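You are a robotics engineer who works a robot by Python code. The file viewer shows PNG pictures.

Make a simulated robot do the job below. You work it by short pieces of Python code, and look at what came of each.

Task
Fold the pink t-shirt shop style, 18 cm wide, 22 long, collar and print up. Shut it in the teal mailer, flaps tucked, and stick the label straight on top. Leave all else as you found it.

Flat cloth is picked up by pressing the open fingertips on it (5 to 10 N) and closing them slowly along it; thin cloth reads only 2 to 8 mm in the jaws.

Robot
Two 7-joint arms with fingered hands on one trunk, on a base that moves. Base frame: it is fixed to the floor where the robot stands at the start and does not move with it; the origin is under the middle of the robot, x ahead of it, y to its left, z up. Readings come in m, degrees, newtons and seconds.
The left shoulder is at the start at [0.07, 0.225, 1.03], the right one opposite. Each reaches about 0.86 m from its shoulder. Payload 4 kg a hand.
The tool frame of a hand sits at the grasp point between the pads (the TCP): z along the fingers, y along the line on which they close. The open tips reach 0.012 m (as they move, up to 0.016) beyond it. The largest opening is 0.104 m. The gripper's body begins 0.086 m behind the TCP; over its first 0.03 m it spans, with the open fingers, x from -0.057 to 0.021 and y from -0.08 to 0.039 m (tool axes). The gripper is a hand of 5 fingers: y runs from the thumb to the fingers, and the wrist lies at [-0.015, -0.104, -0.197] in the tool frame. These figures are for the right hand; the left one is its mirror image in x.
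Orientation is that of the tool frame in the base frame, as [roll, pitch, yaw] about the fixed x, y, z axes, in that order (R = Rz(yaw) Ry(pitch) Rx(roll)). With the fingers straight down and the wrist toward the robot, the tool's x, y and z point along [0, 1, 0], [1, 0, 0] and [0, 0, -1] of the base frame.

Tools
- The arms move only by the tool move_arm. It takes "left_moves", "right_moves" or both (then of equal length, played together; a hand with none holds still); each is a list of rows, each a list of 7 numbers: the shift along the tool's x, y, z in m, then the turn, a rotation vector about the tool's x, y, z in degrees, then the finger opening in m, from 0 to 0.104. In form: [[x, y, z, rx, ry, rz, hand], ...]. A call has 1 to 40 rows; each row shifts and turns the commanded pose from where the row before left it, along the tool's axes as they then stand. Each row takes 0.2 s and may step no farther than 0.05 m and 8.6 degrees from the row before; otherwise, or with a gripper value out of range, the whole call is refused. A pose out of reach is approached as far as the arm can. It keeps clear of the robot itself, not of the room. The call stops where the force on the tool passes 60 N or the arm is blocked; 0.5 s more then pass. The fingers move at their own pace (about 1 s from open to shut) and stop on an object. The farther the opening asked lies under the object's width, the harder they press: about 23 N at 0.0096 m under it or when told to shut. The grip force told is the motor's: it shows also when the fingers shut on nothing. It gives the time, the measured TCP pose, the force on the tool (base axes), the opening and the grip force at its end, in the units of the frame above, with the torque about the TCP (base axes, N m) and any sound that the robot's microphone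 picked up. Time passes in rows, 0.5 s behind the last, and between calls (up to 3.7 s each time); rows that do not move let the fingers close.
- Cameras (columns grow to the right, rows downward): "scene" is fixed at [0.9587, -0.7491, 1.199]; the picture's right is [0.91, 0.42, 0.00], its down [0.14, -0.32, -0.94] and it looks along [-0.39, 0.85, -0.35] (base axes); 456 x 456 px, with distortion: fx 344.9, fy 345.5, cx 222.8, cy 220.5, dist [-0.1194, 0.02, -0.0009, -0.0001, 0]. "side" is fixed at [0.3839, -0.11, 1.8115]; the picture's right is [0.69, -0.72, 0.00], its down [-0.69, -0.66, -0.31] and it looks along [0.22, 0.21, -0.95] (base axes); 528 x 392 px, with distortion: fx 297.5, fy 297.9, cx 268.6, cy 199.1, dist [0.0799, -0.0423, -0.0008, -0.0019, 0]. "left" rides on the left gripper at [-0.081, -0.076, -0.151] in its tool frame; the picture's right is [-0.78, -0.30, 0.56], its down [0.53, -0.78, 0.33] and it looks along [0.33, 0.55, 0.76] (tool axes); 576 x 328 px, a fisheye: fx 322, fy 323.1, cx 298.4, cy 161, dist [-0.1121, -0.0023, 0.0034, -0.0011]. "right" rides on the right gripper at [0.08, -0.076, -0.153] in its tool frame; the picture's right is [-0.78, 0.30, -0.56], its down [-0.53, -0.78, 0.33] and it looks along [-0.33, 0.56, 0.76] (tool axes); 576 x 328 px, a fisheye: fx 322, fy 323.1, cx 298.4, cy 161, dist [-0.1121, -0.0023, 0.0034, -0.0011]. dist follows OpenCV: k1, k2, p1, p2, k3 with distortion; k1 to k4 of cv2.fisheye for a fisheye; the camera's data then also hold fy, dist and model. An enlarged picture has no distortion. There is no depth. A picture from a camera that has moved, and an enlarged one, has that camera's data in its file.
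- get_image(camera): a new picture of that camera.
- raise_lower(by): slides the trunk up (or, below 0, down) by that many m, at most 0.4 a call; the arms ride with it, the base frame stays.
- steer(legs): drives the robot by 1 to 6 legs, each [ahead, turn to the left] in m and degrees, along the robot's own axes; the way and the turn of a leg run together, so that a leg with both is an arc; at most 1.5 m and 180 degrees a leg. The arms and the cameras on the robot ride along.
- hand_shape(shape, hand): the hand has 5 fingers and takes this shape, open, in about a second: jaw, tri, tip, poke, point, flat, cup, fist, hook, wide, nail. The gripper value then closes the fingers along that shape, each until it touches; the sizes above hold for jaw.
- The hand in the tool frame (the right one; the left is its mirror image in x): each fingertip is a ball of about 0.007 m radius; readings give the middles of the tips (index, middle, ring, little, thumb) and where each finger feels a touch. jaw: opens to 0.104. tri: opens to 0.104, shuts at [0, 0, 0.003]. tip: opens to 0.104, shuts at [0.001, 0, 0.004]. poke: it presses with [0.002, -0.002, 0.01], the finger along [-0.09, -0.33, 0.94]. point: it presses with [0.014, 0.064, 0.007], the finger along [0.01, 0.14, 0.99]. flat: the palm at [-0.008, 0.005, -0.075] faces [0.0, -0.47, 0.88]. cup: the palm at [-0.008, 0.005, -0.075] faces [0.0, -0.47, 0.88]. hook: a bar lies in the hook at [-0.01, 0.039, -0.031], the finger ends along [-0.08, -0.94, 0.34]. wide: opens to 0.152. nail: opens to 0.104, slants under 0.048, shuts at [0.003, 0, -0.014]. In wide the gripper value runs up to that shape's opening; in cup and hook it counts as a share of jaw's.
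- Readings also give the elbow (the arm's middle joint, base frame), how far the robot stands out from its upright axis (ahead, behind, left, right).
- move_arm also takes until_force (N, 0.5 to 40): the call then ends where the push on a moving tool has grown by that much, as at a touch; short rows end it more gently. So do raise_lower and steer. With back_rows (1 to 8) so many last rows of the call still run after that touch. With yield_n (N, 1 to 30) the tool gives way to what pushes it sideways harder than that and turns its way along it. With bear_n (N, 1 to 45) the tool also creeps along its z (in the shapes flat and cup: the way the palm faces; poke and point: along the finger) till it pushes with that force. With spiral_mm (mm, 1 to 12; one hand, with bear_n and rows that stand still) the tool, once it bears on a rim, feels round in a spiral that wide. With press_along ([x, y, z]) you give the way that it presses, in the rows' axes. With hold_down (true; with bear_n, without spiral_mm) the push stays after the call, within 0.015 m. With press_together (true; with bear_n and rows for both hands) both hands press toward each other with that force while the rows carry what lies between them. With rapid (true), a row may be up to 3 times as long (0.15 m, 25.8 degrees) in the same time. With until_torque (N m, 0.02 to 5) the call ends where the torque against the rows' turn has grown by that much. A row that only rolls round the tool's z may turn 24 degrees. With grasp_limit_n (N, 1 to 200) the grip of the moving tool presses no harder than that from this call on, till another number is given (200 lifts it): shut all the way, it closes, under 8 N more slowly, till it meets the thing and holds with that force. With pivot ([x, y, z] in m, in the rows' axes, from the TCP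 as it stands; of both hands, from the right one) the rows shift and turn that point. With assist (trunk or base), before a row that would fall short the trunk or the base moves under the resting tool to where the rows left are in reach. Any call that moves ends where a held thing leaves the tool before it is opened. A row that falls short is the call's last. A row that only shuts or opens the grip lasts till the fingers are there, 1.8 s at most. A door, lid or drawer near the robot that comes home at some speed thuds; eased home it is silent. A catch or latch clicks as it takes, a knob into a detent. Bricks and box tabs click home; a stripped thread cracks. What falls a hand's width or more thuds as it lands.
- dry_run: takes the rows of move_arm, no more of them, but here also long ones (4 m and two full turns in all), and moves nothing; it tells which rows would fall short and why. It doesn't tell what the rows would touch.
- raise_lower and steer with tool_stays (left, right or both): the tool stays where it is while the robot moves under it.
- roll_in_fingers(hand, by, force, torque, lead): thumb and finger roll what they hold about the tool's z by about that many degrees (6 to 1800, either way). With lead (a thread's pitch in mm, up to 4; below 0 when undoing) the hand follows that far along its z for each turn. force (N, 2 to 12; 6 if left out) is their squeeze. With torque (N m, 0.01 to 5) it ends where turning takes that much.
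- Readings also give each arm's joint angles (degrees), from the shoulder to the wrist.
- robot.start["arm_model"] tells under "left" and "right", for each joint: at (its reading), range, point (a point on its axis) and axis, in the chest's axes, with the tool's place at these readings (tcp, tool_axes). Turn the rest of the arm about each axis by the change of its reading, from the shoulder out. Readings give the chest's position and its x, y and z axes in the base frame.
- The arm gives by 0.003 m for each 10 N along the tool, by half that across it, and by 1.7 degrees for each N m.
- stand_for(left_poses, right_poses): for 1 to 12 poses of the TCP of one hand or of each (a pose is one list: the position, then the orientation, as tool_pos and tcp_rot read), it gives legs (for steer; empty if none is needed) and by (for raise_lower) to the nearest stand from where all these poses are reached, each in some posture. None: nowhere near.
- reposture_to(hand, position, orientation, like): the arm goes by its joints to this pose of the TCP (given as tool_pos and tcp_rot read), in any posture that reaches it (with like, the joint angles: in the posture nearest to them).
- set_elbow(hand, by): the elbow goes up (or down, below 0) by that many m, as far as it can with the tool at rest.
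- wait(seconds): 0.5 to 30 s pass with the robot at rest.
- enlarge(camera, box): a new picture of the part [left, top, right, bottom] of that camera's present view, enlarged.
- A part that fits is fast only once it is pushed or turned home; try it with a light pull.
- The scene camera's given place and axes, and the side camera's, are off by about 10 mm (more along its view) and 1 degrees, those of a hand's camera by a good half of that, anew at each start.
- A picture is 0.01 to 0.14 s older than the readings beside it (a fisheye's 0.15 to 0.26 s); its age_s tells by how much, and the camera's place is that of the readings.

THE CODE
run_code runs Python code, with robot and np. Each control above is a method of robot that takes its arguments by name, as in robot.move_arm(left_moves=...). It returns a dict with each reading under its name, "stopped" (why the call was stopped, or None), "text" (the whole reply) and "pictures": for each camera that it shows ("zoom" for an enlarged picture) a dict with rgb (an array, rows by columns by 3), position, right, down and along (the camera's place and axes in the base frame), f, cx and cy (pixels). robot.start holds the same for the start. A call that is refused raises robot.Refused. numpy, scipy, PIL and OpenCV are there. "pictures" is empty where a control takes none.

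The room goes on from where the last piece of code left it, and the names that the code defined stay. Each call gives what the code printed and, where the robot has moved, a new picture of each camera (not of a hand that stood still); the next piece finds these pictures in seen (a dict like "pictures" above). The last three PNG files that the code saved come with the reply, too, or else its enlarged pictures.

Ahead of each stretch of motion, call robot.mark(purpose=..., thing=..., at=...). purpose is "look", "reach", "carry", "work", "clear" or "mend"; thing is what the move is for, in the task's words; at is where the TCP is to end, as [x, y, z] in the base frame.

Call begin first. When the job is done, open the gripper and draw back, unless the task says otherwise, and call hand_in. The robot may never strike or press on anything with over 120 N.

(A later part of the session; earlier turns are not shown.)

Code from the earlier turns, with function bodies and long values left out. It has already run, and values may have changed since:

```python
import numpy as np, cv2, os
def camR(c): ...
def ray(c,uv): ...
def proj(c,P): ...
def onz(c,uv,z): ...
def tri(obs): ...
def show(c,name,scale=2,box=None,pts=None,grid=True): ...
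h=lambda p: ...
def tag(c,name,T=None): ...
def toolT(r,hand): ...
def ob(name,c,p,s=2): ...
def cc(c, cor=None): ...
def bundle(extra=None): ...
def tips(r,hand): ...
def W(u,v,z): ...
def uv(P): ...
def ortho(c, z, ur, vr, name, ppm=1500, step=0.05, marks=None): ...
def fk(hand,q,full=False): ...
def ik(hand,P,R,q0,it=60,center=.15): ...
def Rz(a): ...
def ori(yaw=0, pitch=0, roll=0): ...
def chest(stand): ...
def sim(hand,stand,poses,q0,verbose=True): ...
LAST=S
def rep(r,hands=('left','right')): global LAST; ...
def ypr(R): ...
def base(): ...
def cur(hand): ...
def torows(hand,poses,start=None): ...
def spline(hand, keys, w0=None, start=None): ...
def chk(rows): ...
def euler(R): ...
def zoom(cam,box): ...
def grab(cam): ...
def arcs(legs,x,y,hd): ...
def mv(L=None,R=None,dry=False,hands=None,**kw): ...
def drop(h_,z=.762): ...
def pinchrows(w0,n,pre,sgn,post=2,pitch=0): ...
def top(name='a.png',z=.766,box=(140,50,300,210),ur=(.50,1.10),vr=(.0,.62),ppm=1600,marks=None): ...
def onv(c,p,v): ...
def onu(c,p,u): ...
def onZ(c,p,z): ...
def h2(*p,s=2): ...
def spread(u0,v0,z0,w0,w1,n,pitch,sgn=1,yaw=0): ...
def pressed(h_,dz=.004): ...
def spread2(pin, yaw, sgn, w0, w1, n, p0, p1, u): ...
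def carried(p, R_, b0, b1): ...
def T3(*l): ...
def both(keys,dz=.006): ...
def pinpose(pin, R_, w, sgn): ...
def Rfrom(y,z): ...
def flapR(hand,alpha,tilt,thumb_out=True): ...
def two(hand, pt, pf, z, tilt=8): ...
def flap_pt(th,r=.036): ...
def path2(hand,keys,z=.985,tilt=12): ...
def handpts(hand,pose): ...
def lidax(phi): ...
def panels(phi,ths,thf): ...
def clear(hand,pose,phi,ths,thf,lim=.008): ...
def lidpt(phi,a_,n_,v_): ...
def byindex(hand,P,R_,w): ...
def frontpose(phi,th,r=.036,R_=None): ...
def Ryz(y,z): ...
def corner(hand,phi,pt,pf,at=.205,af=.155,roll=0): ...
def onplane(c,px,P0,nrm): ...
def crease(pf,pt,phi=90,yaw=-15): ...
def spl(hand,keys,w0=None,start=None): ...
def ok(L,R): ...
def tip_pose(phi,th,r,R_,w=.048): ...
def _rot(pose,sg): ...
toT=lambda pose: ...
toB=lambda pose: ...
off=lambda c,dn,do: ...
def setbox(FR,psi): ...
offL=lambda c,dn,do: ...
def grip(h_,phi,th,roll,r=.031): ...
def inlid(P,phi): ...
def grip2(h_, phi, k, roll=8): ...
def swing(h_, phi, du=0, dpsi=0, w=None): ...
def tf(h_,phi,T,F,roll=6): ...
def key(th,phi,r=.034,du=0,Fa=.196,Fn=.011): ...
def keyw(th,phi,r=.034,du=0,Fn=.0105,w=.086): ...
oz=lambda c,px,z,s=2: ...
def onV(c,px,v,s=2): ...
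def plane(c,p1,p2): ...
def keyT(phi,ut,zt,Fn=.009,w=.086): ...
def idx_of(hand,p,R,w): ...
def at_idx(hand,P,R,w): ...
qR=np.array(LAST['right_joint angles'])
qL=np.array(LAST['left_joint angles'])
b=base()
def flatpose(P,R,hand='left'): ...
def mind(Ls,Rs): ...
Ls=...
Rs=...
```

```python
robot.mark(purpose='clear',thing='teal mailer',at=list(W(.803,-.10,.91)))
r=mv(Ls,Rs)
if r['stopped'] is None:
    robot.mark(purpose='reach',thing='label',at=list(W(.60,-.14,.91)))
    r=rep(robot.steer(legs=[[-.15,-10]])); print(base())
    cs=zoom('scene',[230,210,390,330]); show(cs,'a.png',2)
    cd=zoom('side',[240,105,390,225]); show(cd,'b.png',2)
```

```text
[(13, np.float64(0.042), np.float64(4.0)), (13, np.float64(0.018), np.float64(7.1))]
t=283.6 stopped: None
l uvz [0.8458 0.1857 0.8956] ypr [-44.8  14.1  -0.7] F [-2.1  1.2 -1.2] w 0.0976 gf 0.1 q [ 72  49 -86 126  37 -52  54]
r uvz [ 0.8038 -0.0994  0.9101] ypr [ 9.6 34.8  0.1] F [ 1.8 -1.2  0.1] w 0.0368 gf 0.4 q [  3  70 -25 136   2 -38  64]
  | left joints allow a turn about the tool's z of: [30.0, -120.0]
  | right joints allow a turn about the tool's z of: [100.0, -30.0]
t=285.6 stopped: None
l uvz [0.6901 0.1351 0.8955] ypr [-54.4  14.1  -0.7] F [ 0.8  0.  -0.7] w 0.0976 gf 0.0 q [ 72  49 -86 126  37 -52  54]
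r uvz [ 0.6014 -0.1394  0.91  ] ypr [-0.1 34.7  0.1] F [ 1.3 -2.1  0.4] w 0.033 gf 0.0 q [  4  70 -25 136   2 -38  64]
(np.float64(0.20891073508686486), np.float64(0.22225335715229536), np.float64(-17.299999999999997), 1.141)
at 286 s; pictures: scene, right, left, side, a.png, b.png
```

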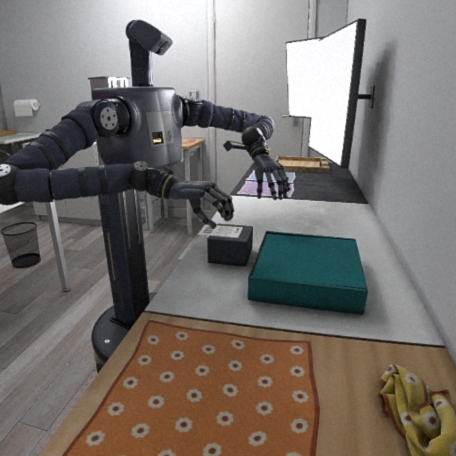

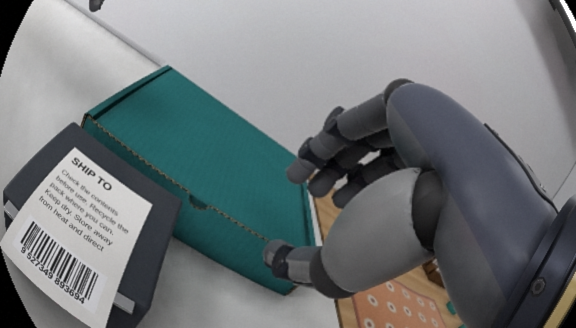

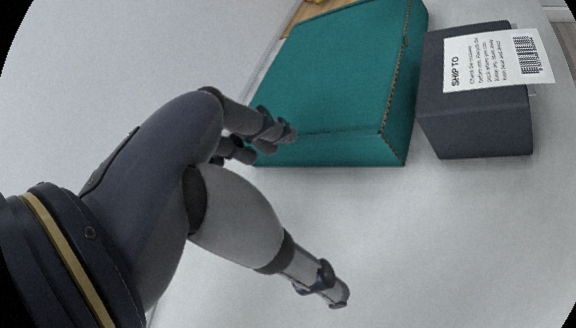

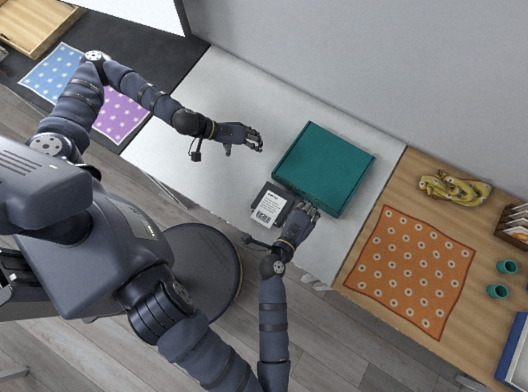

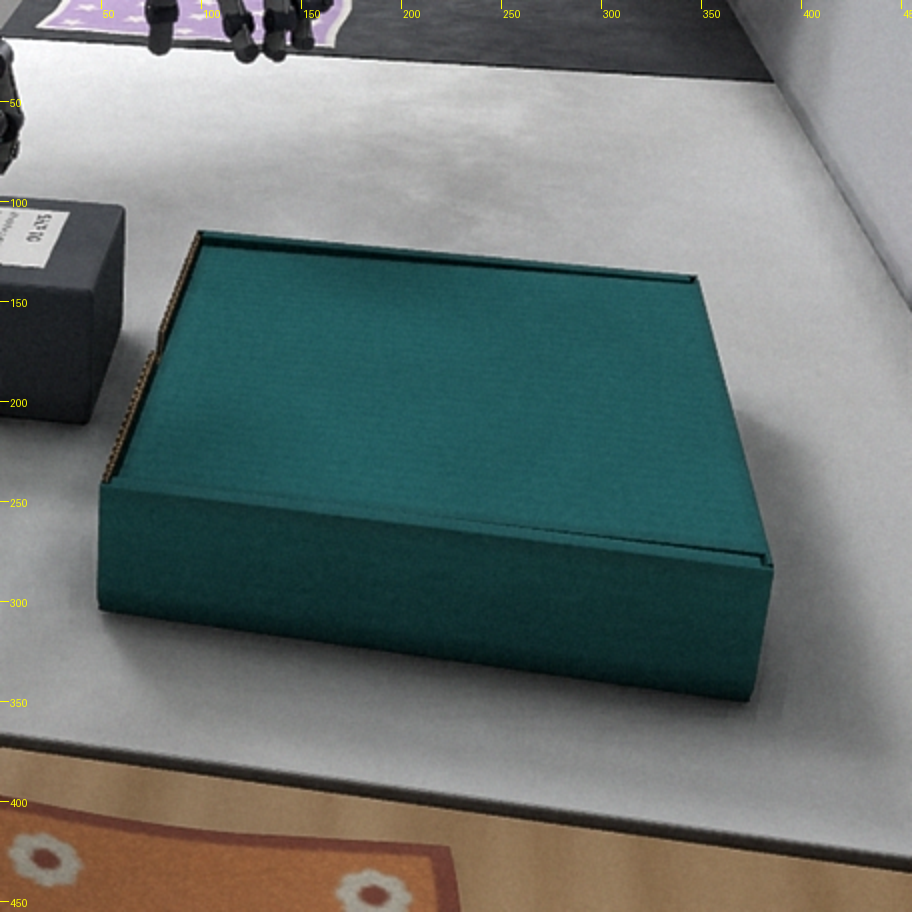

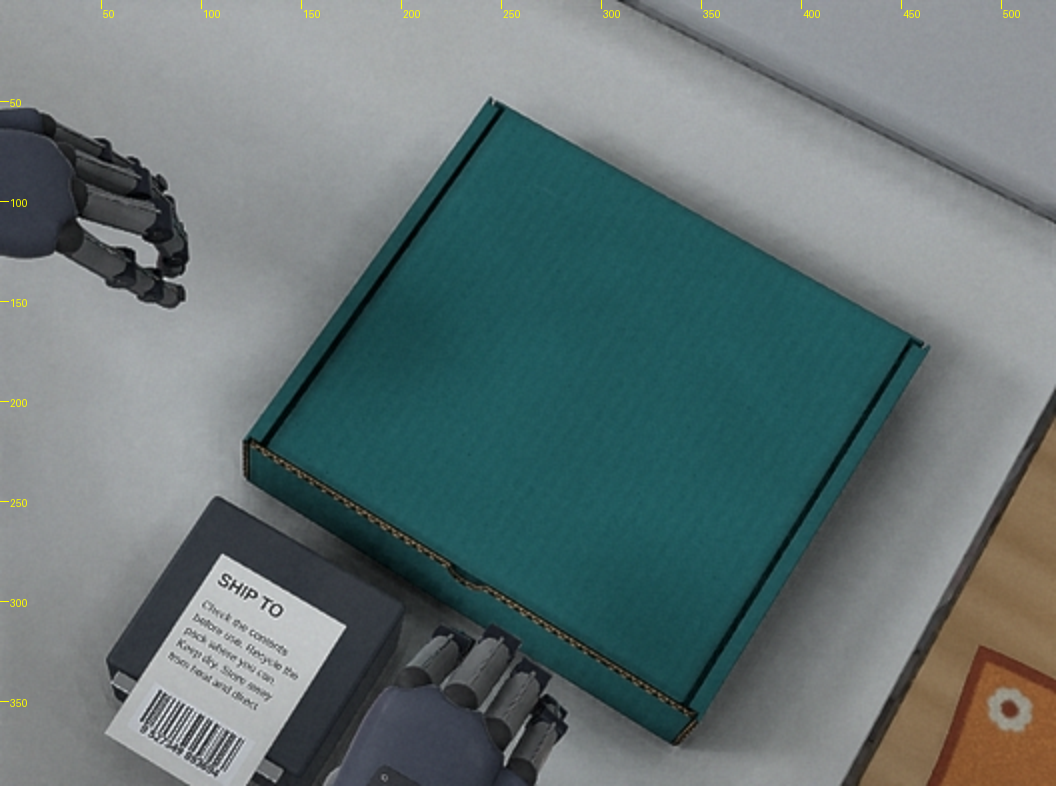

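```python
cr=grab('right'); cl=grab('left')
LB=np.array([[.5172,-.072,.8355],[.5163,.0042,.8355],[.6303,.005,.8358],[.631,-.071,.8356]])
show(cr,'a.png',3,box=[0,100,320,328],pts=proj(cc(cr),[W(*p) for p in LB]))
show(cl,'b.png',4,box=[360,0,576,180],pts=proj(cc(cl),[W(*p) for p in LB]))
for nm,px in (('BL',(491,98)),('BR',(930,347)),('FL',(245,439)),('FR',(699,716))): print(nm,oz(cd,px,.82).round(4))
```

```text
BL [0.9519 0.0236 0.82  ]
BR [ 0.9426 -0.2595  0.82  ]
FL [0.6977 0.0324 0.82  ]
FR [ 0.6903 -0.2502  0.82  ]
at 286 s; pictures: a.png, b.png
```

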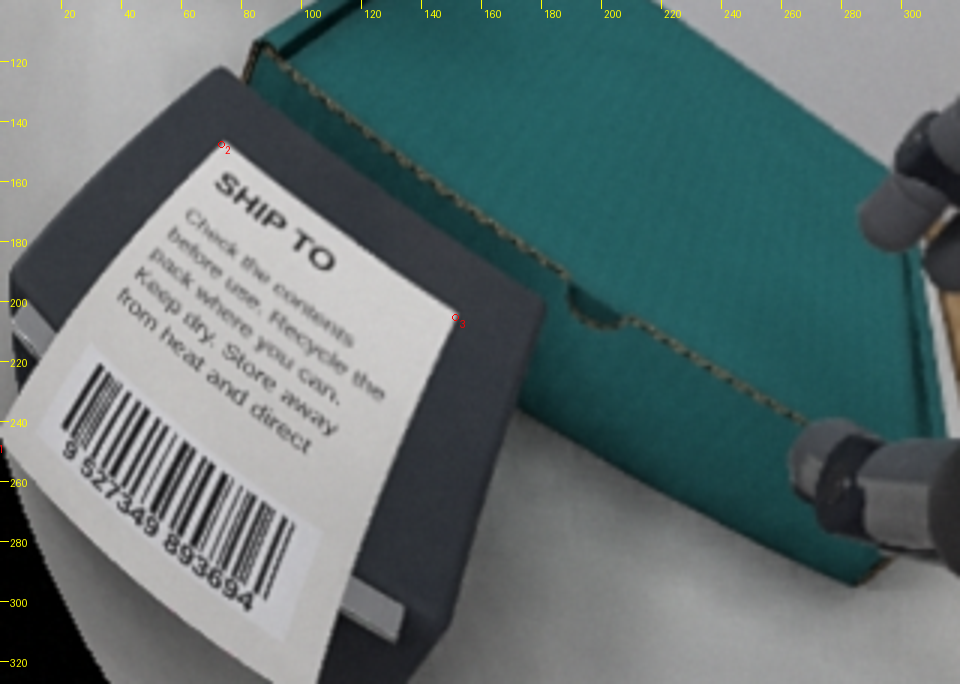

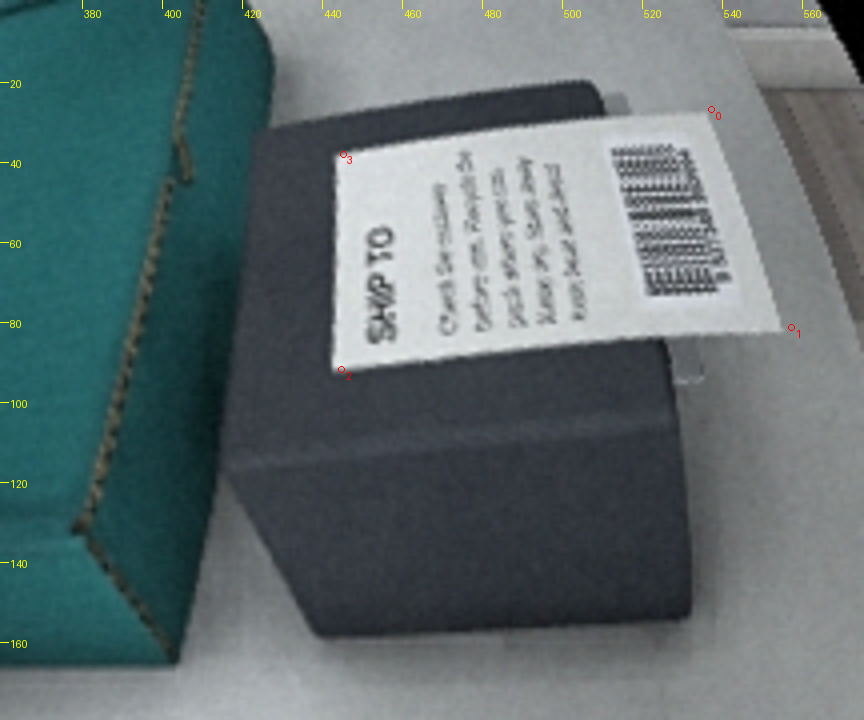

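```python
def boxdist(pose,hand,lo,hi):
    lo=np.array(lo);hi=np.array(hi);best=(9,'')
    for nm,(P,r) in handpts(hand,pose).items():
        d=np.linalg.norm(P-np.clip(P,lo,hi),axis=1)-r
        if d.min()<best[0]: best=(round(float(d.min()),4),nm)
    return best
DISP=([.5505,-.095,.76],[.662,.028,.835]); BAR=([.541,-.085,.83],[.551,.015,.835]); LAB=([.5165,-.072,.835],[.631,.005,.836]); TAB=([.472,-.34,.72],[1.08,.57,.76]); MB=([.689,-.258,.76],[.952,.032,.82])
Rs=spl('right',[(4,(.53,-.115,.885),ori(0,54,0),.033),(8,(.492,-.05,.843),ori(0.4,73,0),.033),(10,(.503,-.034,.837),ori(0.4,75,0),.033),(13,(.5295,-.033,.8365),ori(0.4,75,0),.028)],w0=.035)
for q in Rs: print(q[0].round(3),[boxdist(q,'right',*B) for B in (DISP,BAR,LAB,TAB)])
print(ok(None,Rs))
```

```text
[ 0.58  -0.137  0.905] [(0.06, 'thumb'), (0.0677, 'thumb'), (0.0756, 'thumb'), (0.1205, 'thumb')]
[ 0.561 -0.131  0.899] [(0.0512, 'thumb'), (0.0577, 'thumb'), (0.0669, 'thumb'), (0.1134, 'thumb')]
[ 0.544 -0.124  0.893] [(0.0442, 'thumb'), (0.0478, 'thumb'), (0.0563, 'thumb'), (0.1056, 'thumb')]
[ 0.53  -0.115  0.885] [(0.0407, 'thumb'), (0.0405, 'thumb'), (0.0444, 'thumb'), (0.0972, 'thumb')]
[ 0.517 -0.102  0.875] [(0.04, 'thumb'), (0.0345, 'thumb'), (0.0285, 'thumb'), (0.0861, 'thumb')]
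[ 0.505 -0.083  0.862] [(0.0461, 'thumb'), (0.0366, 'thumb'), (0.0153, 'thumb'), (0.0706, 'thumb')]
[ 0.496 -0.064  0.851] [(0.0493, 'middle'), (0.0424, 'middle'), (0.0202, 'thumb'), (0.0565, 'thumb')]
[ 0.492 -0.05   0.843] [(0.049, 'middle'), (0.0412, 'middle'), (0.0245, 'middle'), (0.0478, 'thumb')]
[ 0.496 -0.04   0.839] [(0.0442, 'middle'), (0.0363, 'middle'), (0.0197, 'middle'), (0.0428, 'thumb')]
[ 0.503 -0.034  0.837] [(0.0373, 'middle'), (0.0296, 'middle'), (0.0159, 'index'), (0.0402, 'thumb')]
[ 0.51  -0.033  0.837] [(0.0308, 'middle'), (0.0237, 'middle'), (0.0146, 'middle'), (0.04, 'thumb')]
[ 0.519 -0.033  0.837] [(0.0236, 'middle'), (0.0178, 'middle'), (0.0133, 'thumb'), (0.0397, 'thumb')]
[ 0.53  -0.033  0.836] [(0.0165, 'thumb'), (0.0132, 'thumb'), (0.0126, 'thumb'), (0.0393, 'thumb')]
[(13, np.float64(0.026), np.float64(5.8))]
every row is in reach
right fingertips at the last pose, as now bent (base frame): [[0.534, 0.083, 0.86], [0.537, 0.067, 0.86], [0.537, 0.049, 0.861], [0.529, 0.033, 0.867], [0.521, 0.075, 0.812]]
True
at 286 s; pictures: scene, side
```

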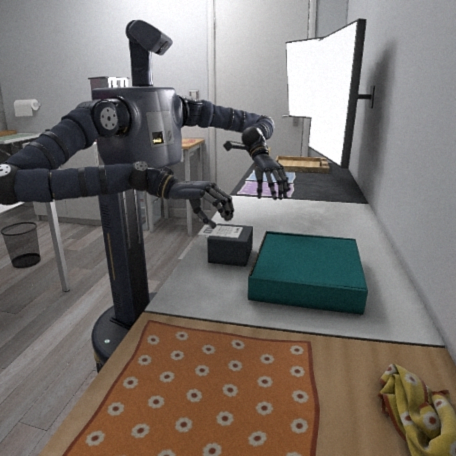

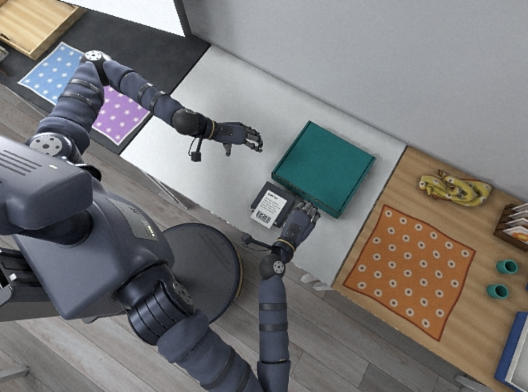

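```python
robot.mark(purpose='reach',thing='label',at=list(W(.5295,-.033,.8365)))
r=mv(None,Rs)
print([uv(np.array(t)).round(4) for t in tips(LAST,'right')])
c1=zoom('scene',[170,195,266,291]); show(c1,'a.png',2)
cl=grab('left'); show(cl,'b.png',4,box=[380,0,576,160])
```

```text
[(13, np.float64(0.026), np.float64(5.8))]
t=288.7 stopped: None
r uvz [ 0.53   -0.0329  0.8365] ypr [ 0.  74.7  0.4] F [ 1.2 -1.4  1.9] w 0.0259 gf 0.0 q [-37   1   0 116 -27  37  30]
  | right joints allow a turn about the tool's z of: [20.0, -140.0]
[array([ 0.54  , -0.0281,  0.8555]), array([ 0.5389, -0.0433,  0.855 ]), array([ 0.5355, -0.0609,  0.8577]), array([ 0.5254, -0.0754,  0.8617]), array([ 0.5279, -0.033 ,  0.8138])]
at 289 s; pictures: scene, right, side, a.png, b.png
```

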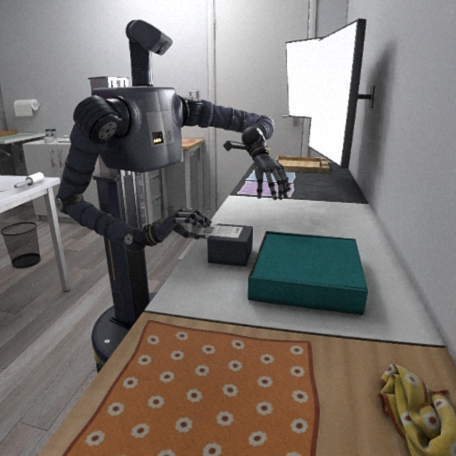

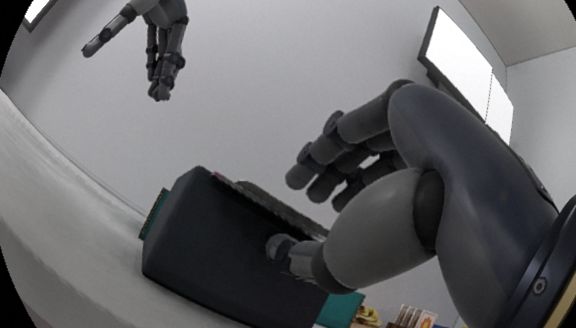

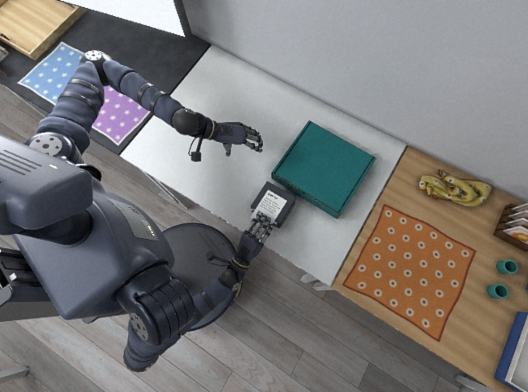

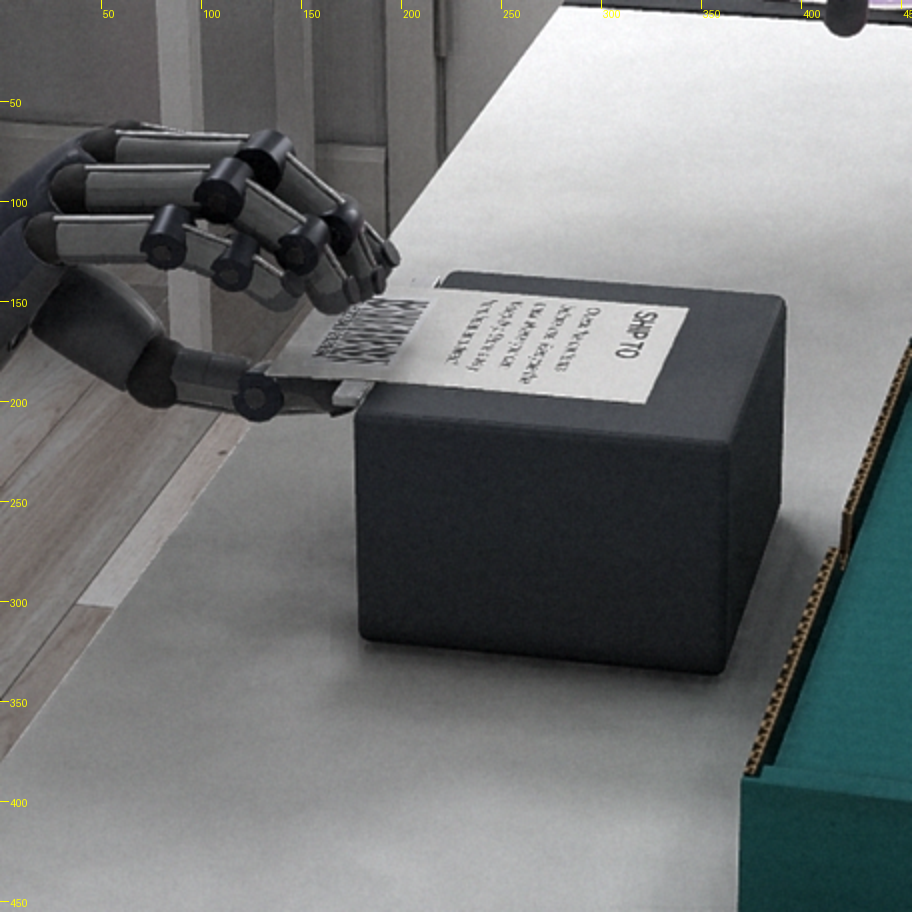

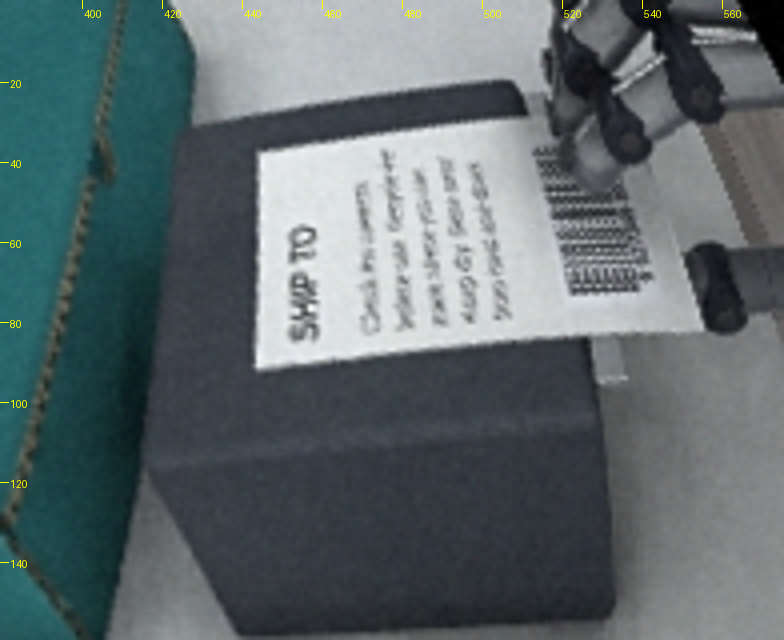

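```python
robot.mark(purpose='reach',thing='label',at=list(W(.5295,-.033,.8365)))
r=mv(None,[[0,0,0,0,0,0,0.0]],grasp_limit_n=12)
print([uv(np.array(t)).round(4) for t in tips(LAST,'right')])
c1=zoom('scene',[170,195,266,291]); show(c1,'a.png',2)
cl=grab('left'); show(cl,'b.png',4,box=[380,0,576,160])
```

```text
[(1, np.float64(0.0), np.float64(0.0))]
t=290.1 stopped: None
r uvz [ 0.5294 -0.0325  0.8375] ypr [ 0.3 74.8  0. ] F [ 2.2 -1.   2.8] w 0.0 gf 11.8 q [-37   1   0 117 -27  37  30]
  | left_mean force: [-2.07, -1.32, -0.65]
  | right_mean force: [0.94, -0.98, 1.66]
  | right_touch: [[0.0063, -0.0013, 0.0054], [-0.0108, -0.0013, 0.0052], [-0.0279, -0.0012, 0.0023], -, [0.0004, -0.002, 0.0009]]
  | right joints allow a turn about the tool's z of: [20.0, -140.0]
[array([ 0.5347, -0.0263,  0.8402]), array([ 0.5347, -0.0433,  0.8411]), array([ 0.5325, -0.0607,  0.8393]), array([ 0.519 , -0.0759,  0.8434]), array([ 0.5301, -0.0321,  0.8277])]
at 290 s; pictures: scene, right, side, a.png, b.png
```

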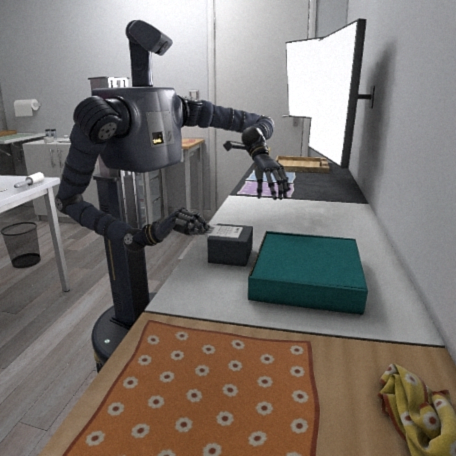

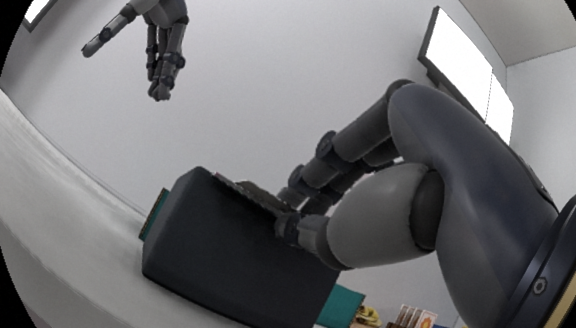

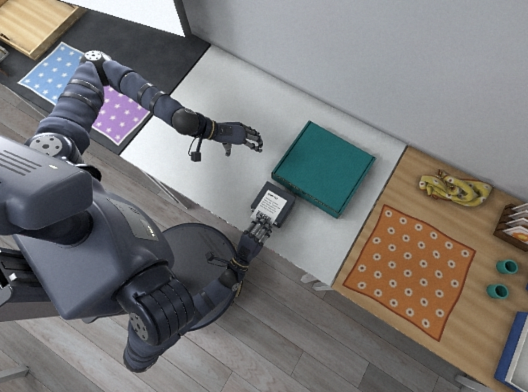

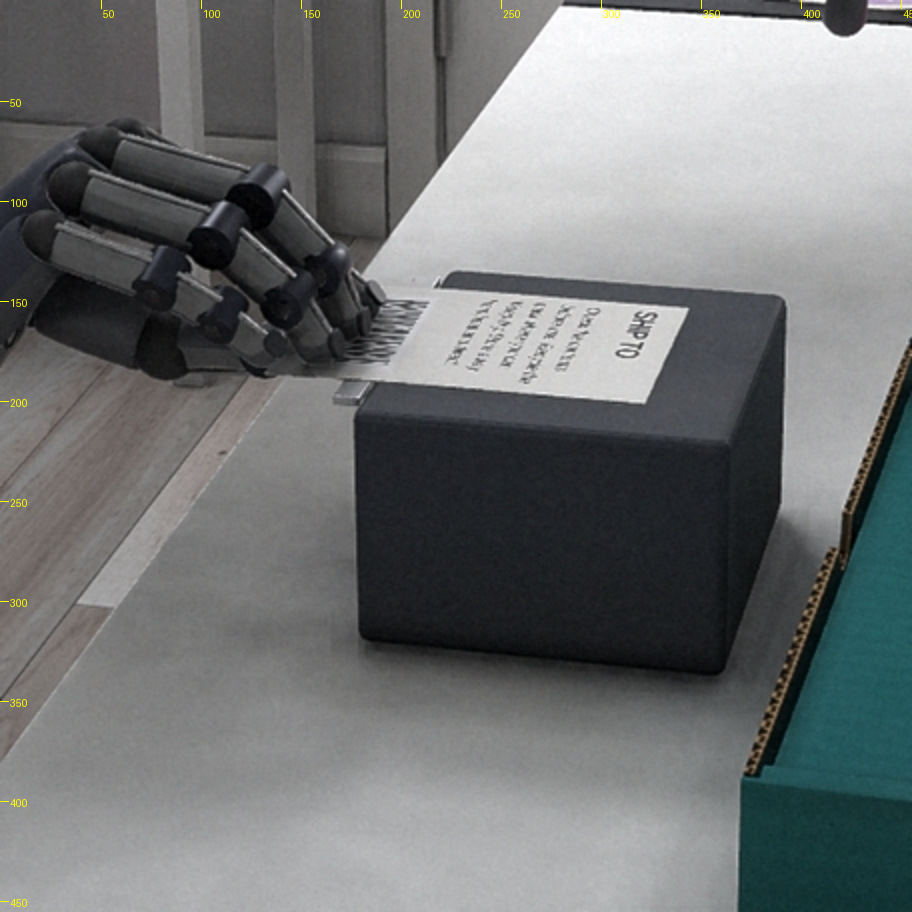

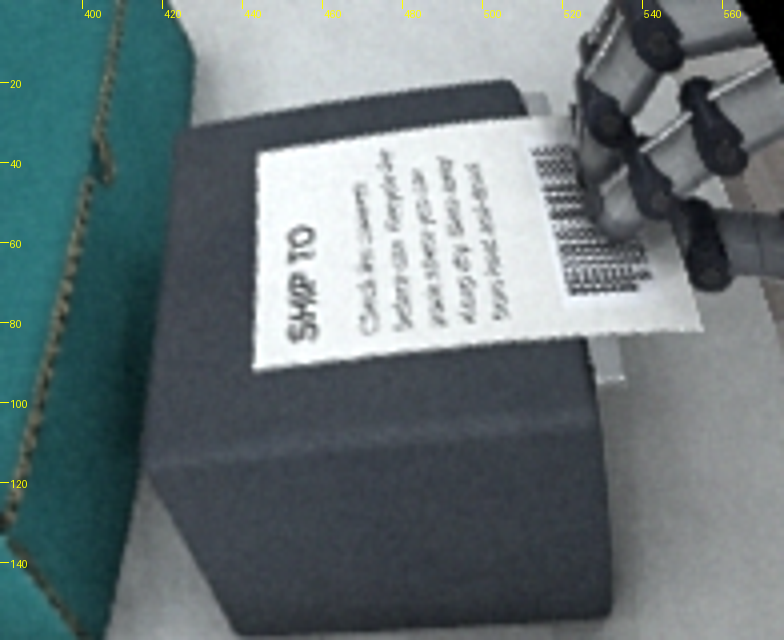

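```python
pR,RR=cur('right')
Rs=spl('right',[(2,pR+[-.001,0,.008],RR,0),(6,pR+[-.002,-.002,.04],RR,0)],w0=0)
robot.mark(purpose='carry',thing='label',at=list(W(*Rs[-1][0])))
r=mv(None,Rs,until_force=12)
print([uv(np.array(t)).round(4) for t in tips(LAST,'right')])
c1=zoom('scene',[170,185,266,281]); show(c1,'a.png',2)
cl=grab('left'); show(cl,'b.png',4,box=[380,0,576,160])
```

```text
[(6, np.float64(0.01), np.float64(0.0))]
t=292.3 stopped: None
r uvz [ 0.5274 -0.0348  0.8766] ypr [ 0.3 74.8  0. ] F [ 0.8  0.6 -0.4] w 0.0 gf 11.9 q [-39   7  -3 125 -20  29  25]
  | right_touch: [[0.0055, -0.0009, 0.0038], [-0.011, -0.0001, 0.0026], -, -, [0.0, -0.0011, 0.0027]]
  | right joints allow a turn about the tool's z of: [30.0, -90.0]
[array([ 0.5327, -0.0285,  0.8793]), array([ 0.5327, -0.0455,  0.8802]), array([ 0.5279, -0.0622,  0.8764]), array([ 0.5178, -0.0773,  0.8812]), array([ 0.5292, -0.0353,  0.8698])]
at 292 s; pictures: scene, right, side, a.png, b.png
```

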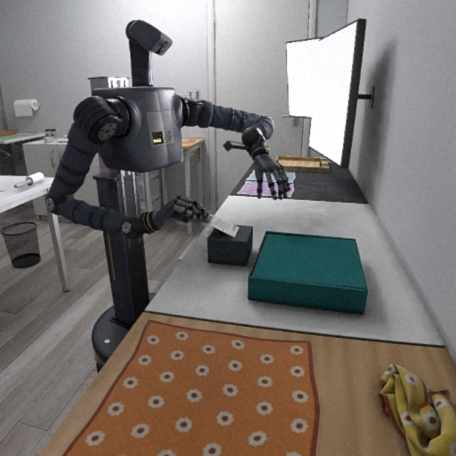

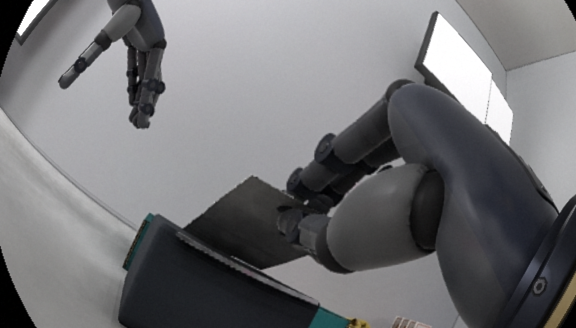

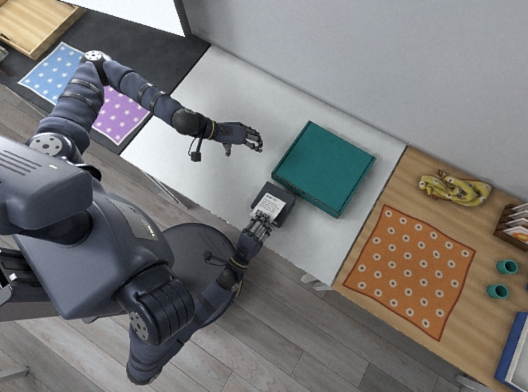

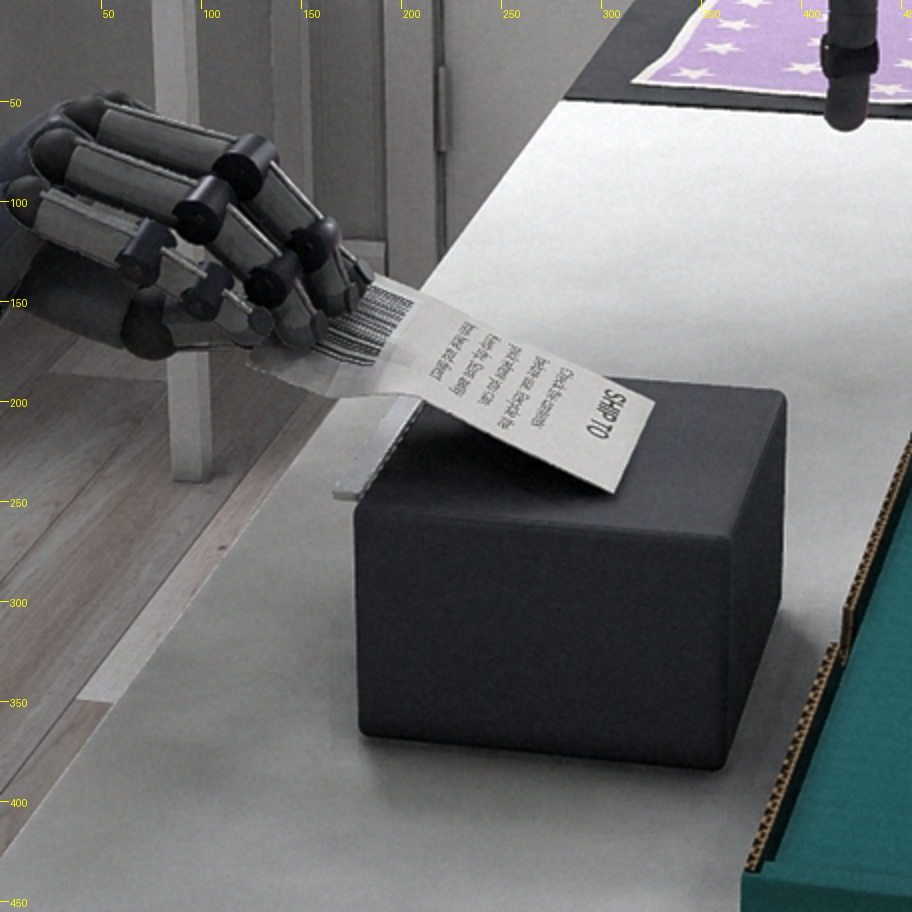

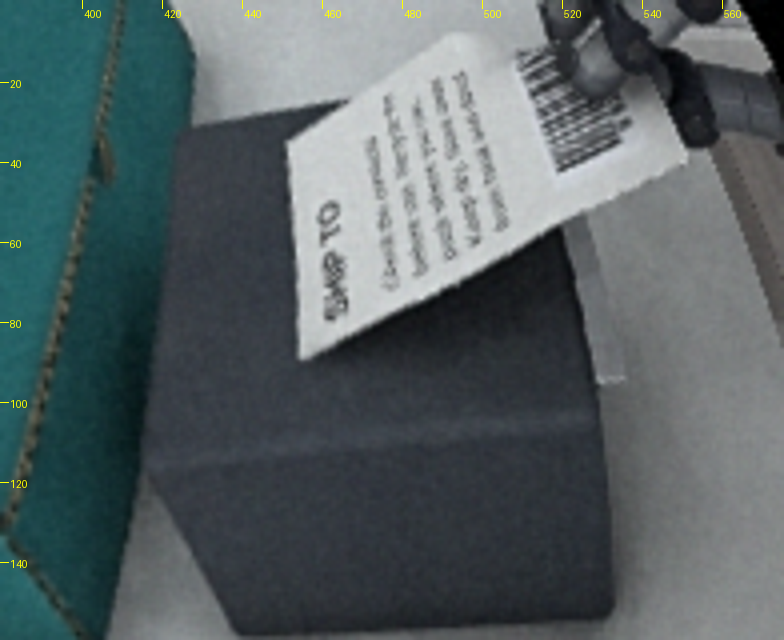

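```python
def c2s(px,box,s): return ((px[0]+.5)/s-.5+box[0],(px[1]+.5)/s-.5+box[1])
def T3c(*l):
    P,e=tri([(cc(c),c2s(p,bx,s)) for c,p,bx,s in l]); return uv(P).round(4),np.round(e,4)
print('BR',T3c((c1,(613,492),(0,0),2),(cl,(288,142),(380,0),4)),'BL',T3c((c1,(655,401),(0,0),2),(cl,(301,359),(380,0),4)))
Rs=spl('right',[(3,(.532,-.04,.92),ori(0,73,0),0),(7,(.60,-.066,.947),ori(-.5,68,0),0),(14,(.765,-.11,.945),ori(-1.8,58,0),0)],w0=0)
Lh=[(*cur('left'),.1)]*14
print(mind(Lh,Rs))
if ok(None,Rs):
    robot.mark(purpose='carry',thing='label',at=list(W(*Rs[-1][0])))
    r=mv(None,Rs)
    c1=zoom('scene',[250,170,350,270]); show(c1,'a.png',2)
    cd=zoom('side',[265,115,385,215]); show(cd,'b.png',2)
```

```text
BR (array([ 0.6218, -0.072 ,  0.8373]), array([0.0004, 0.0004])) BL (array([0.6199, 0.0038, 0.8361]), array([0.0001, 0.0001]))
[0.201 0.197 0.195 0.195 0.187 0.178 0.17  0.164 0.16  0.159 0.158 0.158 0.148 0.131]
[(14, np.float64(0.028), np.float64(1.5))]
every row is in reach
right fingertips at the last pose, as now bent (base frame): [[0.775, 0.054, 0.947], [0.779, 0.038, 0.948], [0.775, 0.021, 0.946], [0.769, 0.005, 0.954], [0.769, 0.047, 0.94]]
[(14, np.float64(0.028), np.float64(1.5))]
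t=295.7 stopped: None
r uvz [ 0.764  -0.1105  0.9462] ypr [-1.7 58.1 -0.2] F [-0.1 -0.6  0.7] w 0.0 gf 12.1 q [ 15  25 -20 110  -6 -22  33]
  | right_touch: [[0.0058, -0.0008, 0.0034], [-0.0105, -0.0001, 0.0029], -, -, [0.0003, -0.0011, 0.0038]]
  | right joints allow a turn about the tool's z of: [30.0, -300.0]
at 296 s; pictures: scene, right, side, a.png, b.png
```

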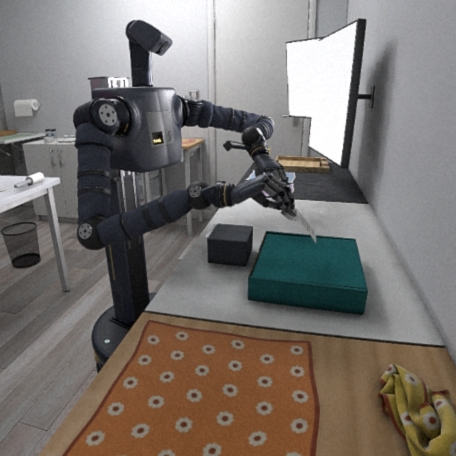

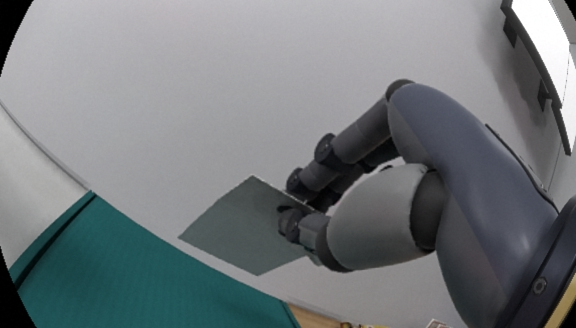

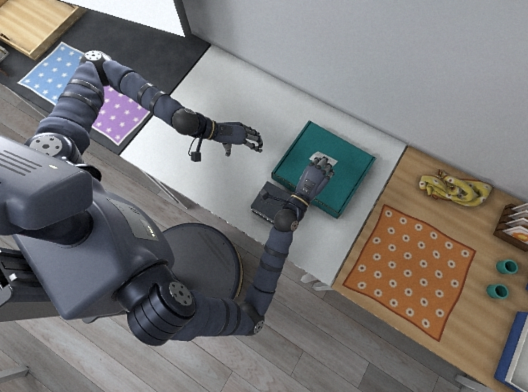

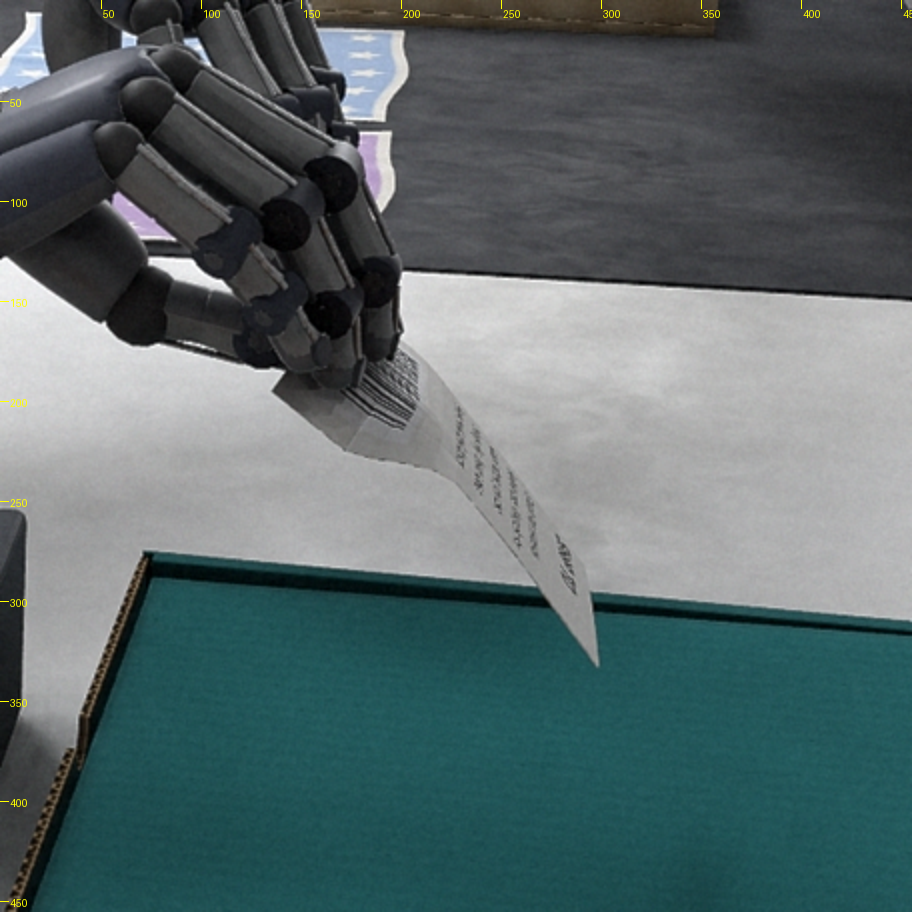

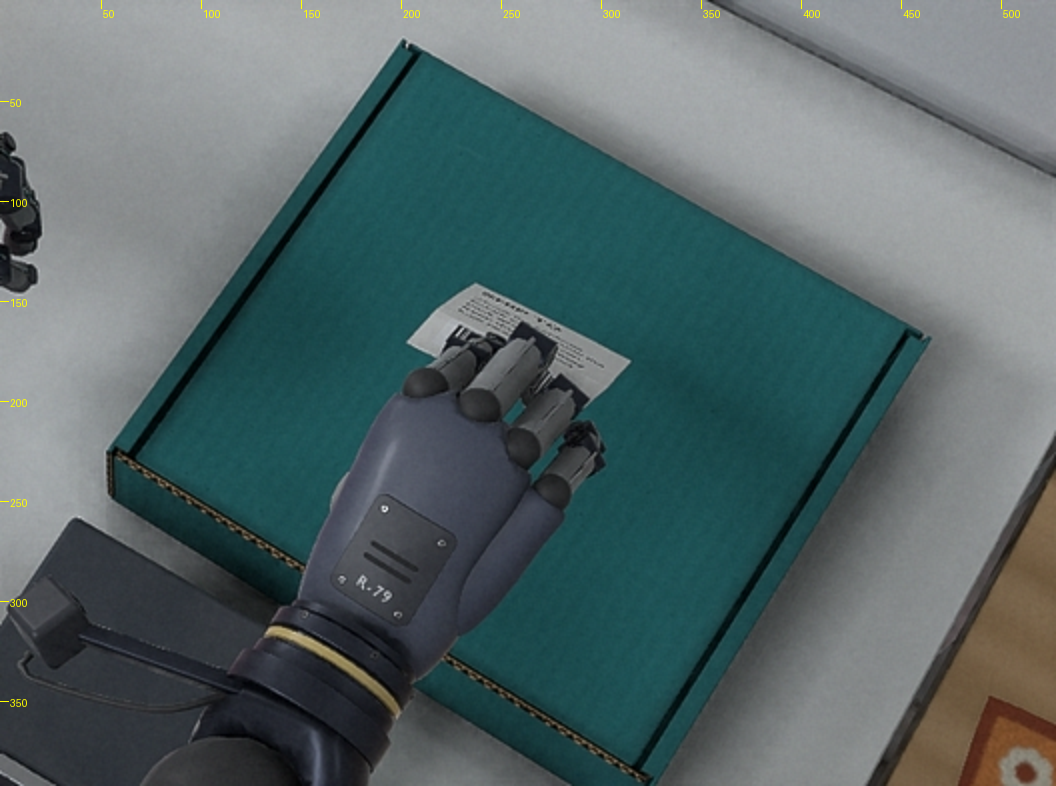

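```python
cr=grab('right'); cl=grab('left')
show(cr,'a.png',5,box=[150,150,350,300]); show(cl,'b.png',3,box=[250,0,576,200])
print('BR',T3c((c1,(598,666),(0,0),2),(cd,(631,361),(0,0),2),(cr,(258,275),(0,0),1)))
print('BL',T3c((cd,(476,283),(0,0),2),(cr,(179,237.5),(0,0),1)))
print('FL',T3c((cd,(407,343),(0,0),2),(cr,(252,176),(0,0),1)))
```

```text
BR (array([ 0.8343, -0.1501,  0.8744]), array([0.0028, 0.0014, 0.0038]))
BL (array([ 0.8291, -0.0747,  0.8768]), array([0.0006, 0.0006]))
FL (array([ 0.7539, -0.0735,  0.9501]), array([0.0002, 0.0002]))
at 296 s; pictures: a.png, b.png
```

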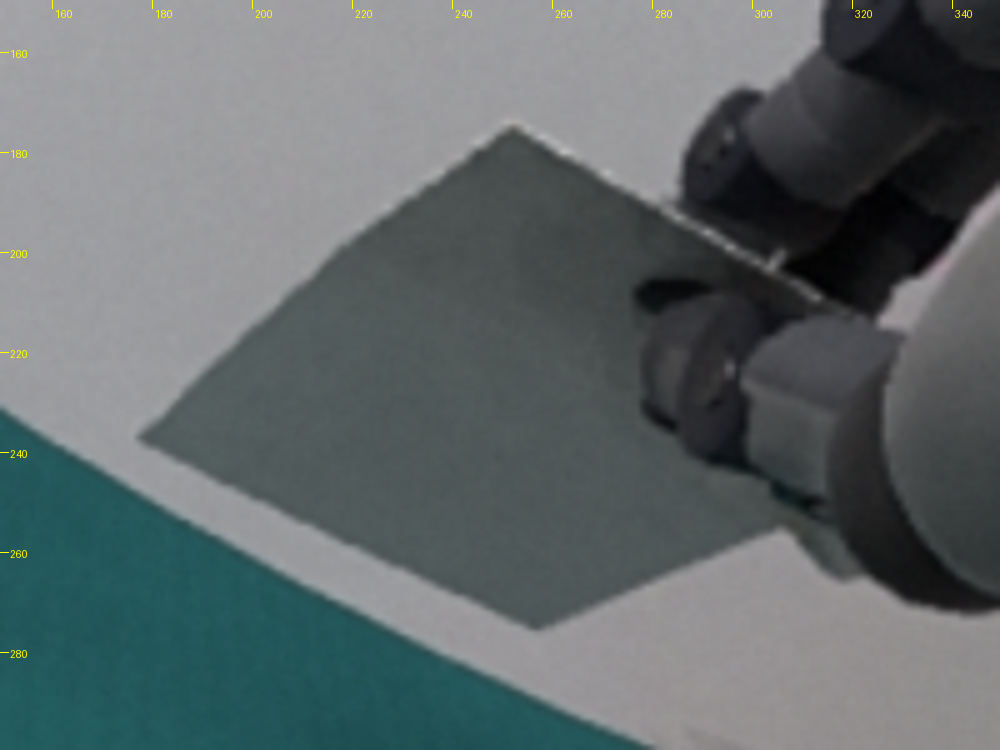

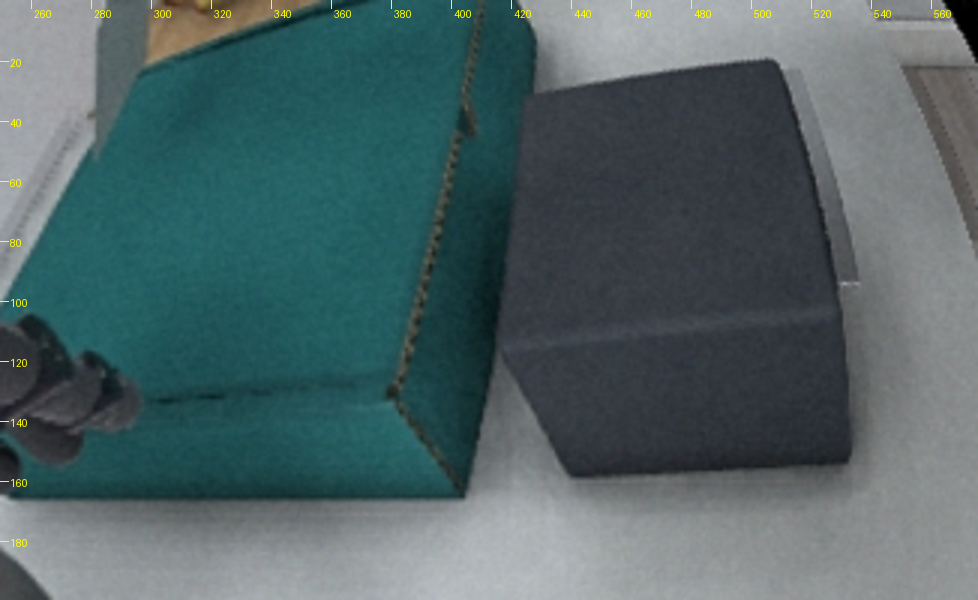

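```python
rb=(150,150)
print('BR scene+right',T3c((c1,(598,666),(0,0),2),(cr,(538,630),rb,5)))
print('BL left+right',T3c((cl,(97,160),(250,0),3),(cr,(138,437),rb,5)))
print('BL side+right',T3c((cd,(476,283),(0,0),2),(cr,(138,437),rb,5)))
print('FL',T3c((cd,(407,343),(0,0),2),(cr,(513,125),rb,5)))
print('kink R',T3c((c1,(452,477),(0,0),2),(cr,(782,527),rb,5)), T3c((c1,(452,477),(0,0),2),(cd,(631,361),(0,0),2)))
print('kink2 R',T3c((c1,(345,450),(0,0),2),(cr,(845,580),rb,5)))
print('FR',onV(c1,(273,390),-.148))
cz=zoom('side',[310,140,350,175]); show(cz,'a.png',2)
```

```text
BR scene+right (array([ 0.8351, -0.1498,  0.8742]), array([0.0029, 0.0029]))
BL left+right (array([ 0.8316, -0.0732,  0.8751]), array([0.0005, 0.0005]))
BL side+right (array([ 0.8297, -0.074 ,  0.8759]), array([0.0012, 0.0012]))
FL (array([ 0.7537, -0.0733,  0.9507]), array([0.0001, 0.0001]))
kink R (array([ 0.7928, -0.1486,  0.9212]), array([0.0003, 0.0003])) (array([ 0.7987, -0.1534,  0.9262]), array([0.0069, 0.0069]))
kink2 R (array([ 0.7648, -0.1427,  0.9244]), array([0.0003, 0.0003]))
FR [ 0.7453 -0.148   0.9413]
at 296 s; pictures: a.png
```

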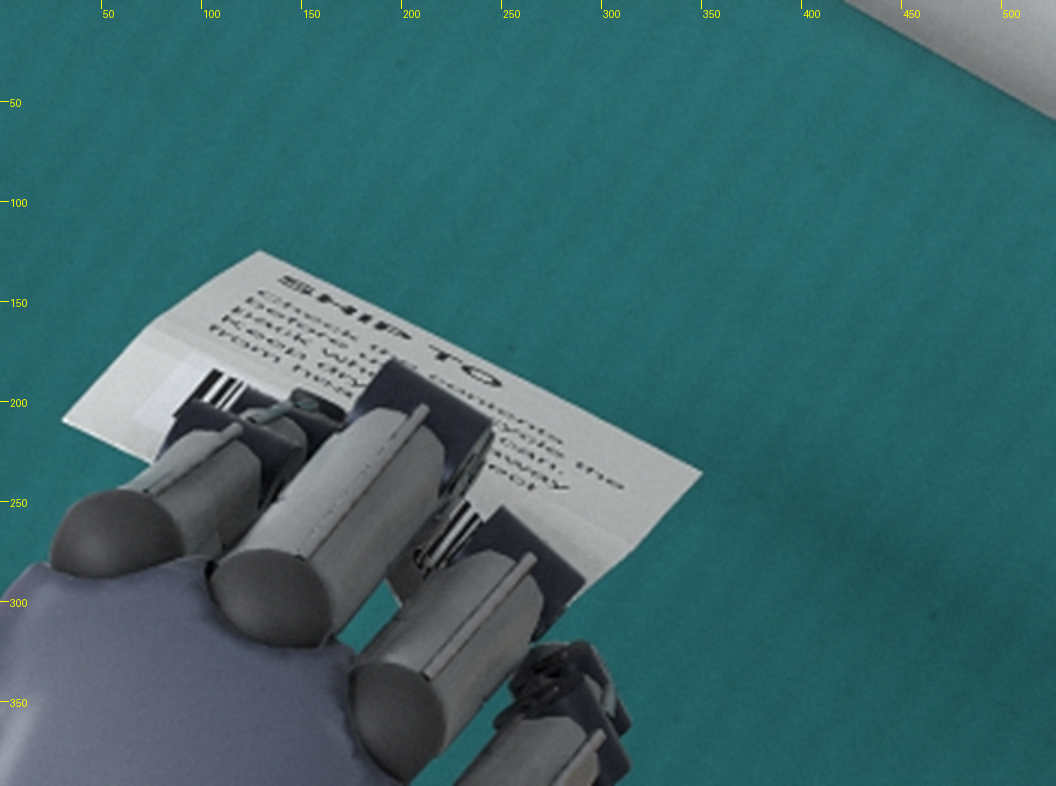

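```python
c1=zoom('scene',[285,200,335,250]); show(c1,'a.png',2)
cr=grab('right'); show(cr,'b.png',5,box=[150,150,350,300])
cl=zoom('left',[255,0,315,70]); show(cl,'c.png',2)
```

```text
at 296 s; pictures: a.png, b.png, c.png
```

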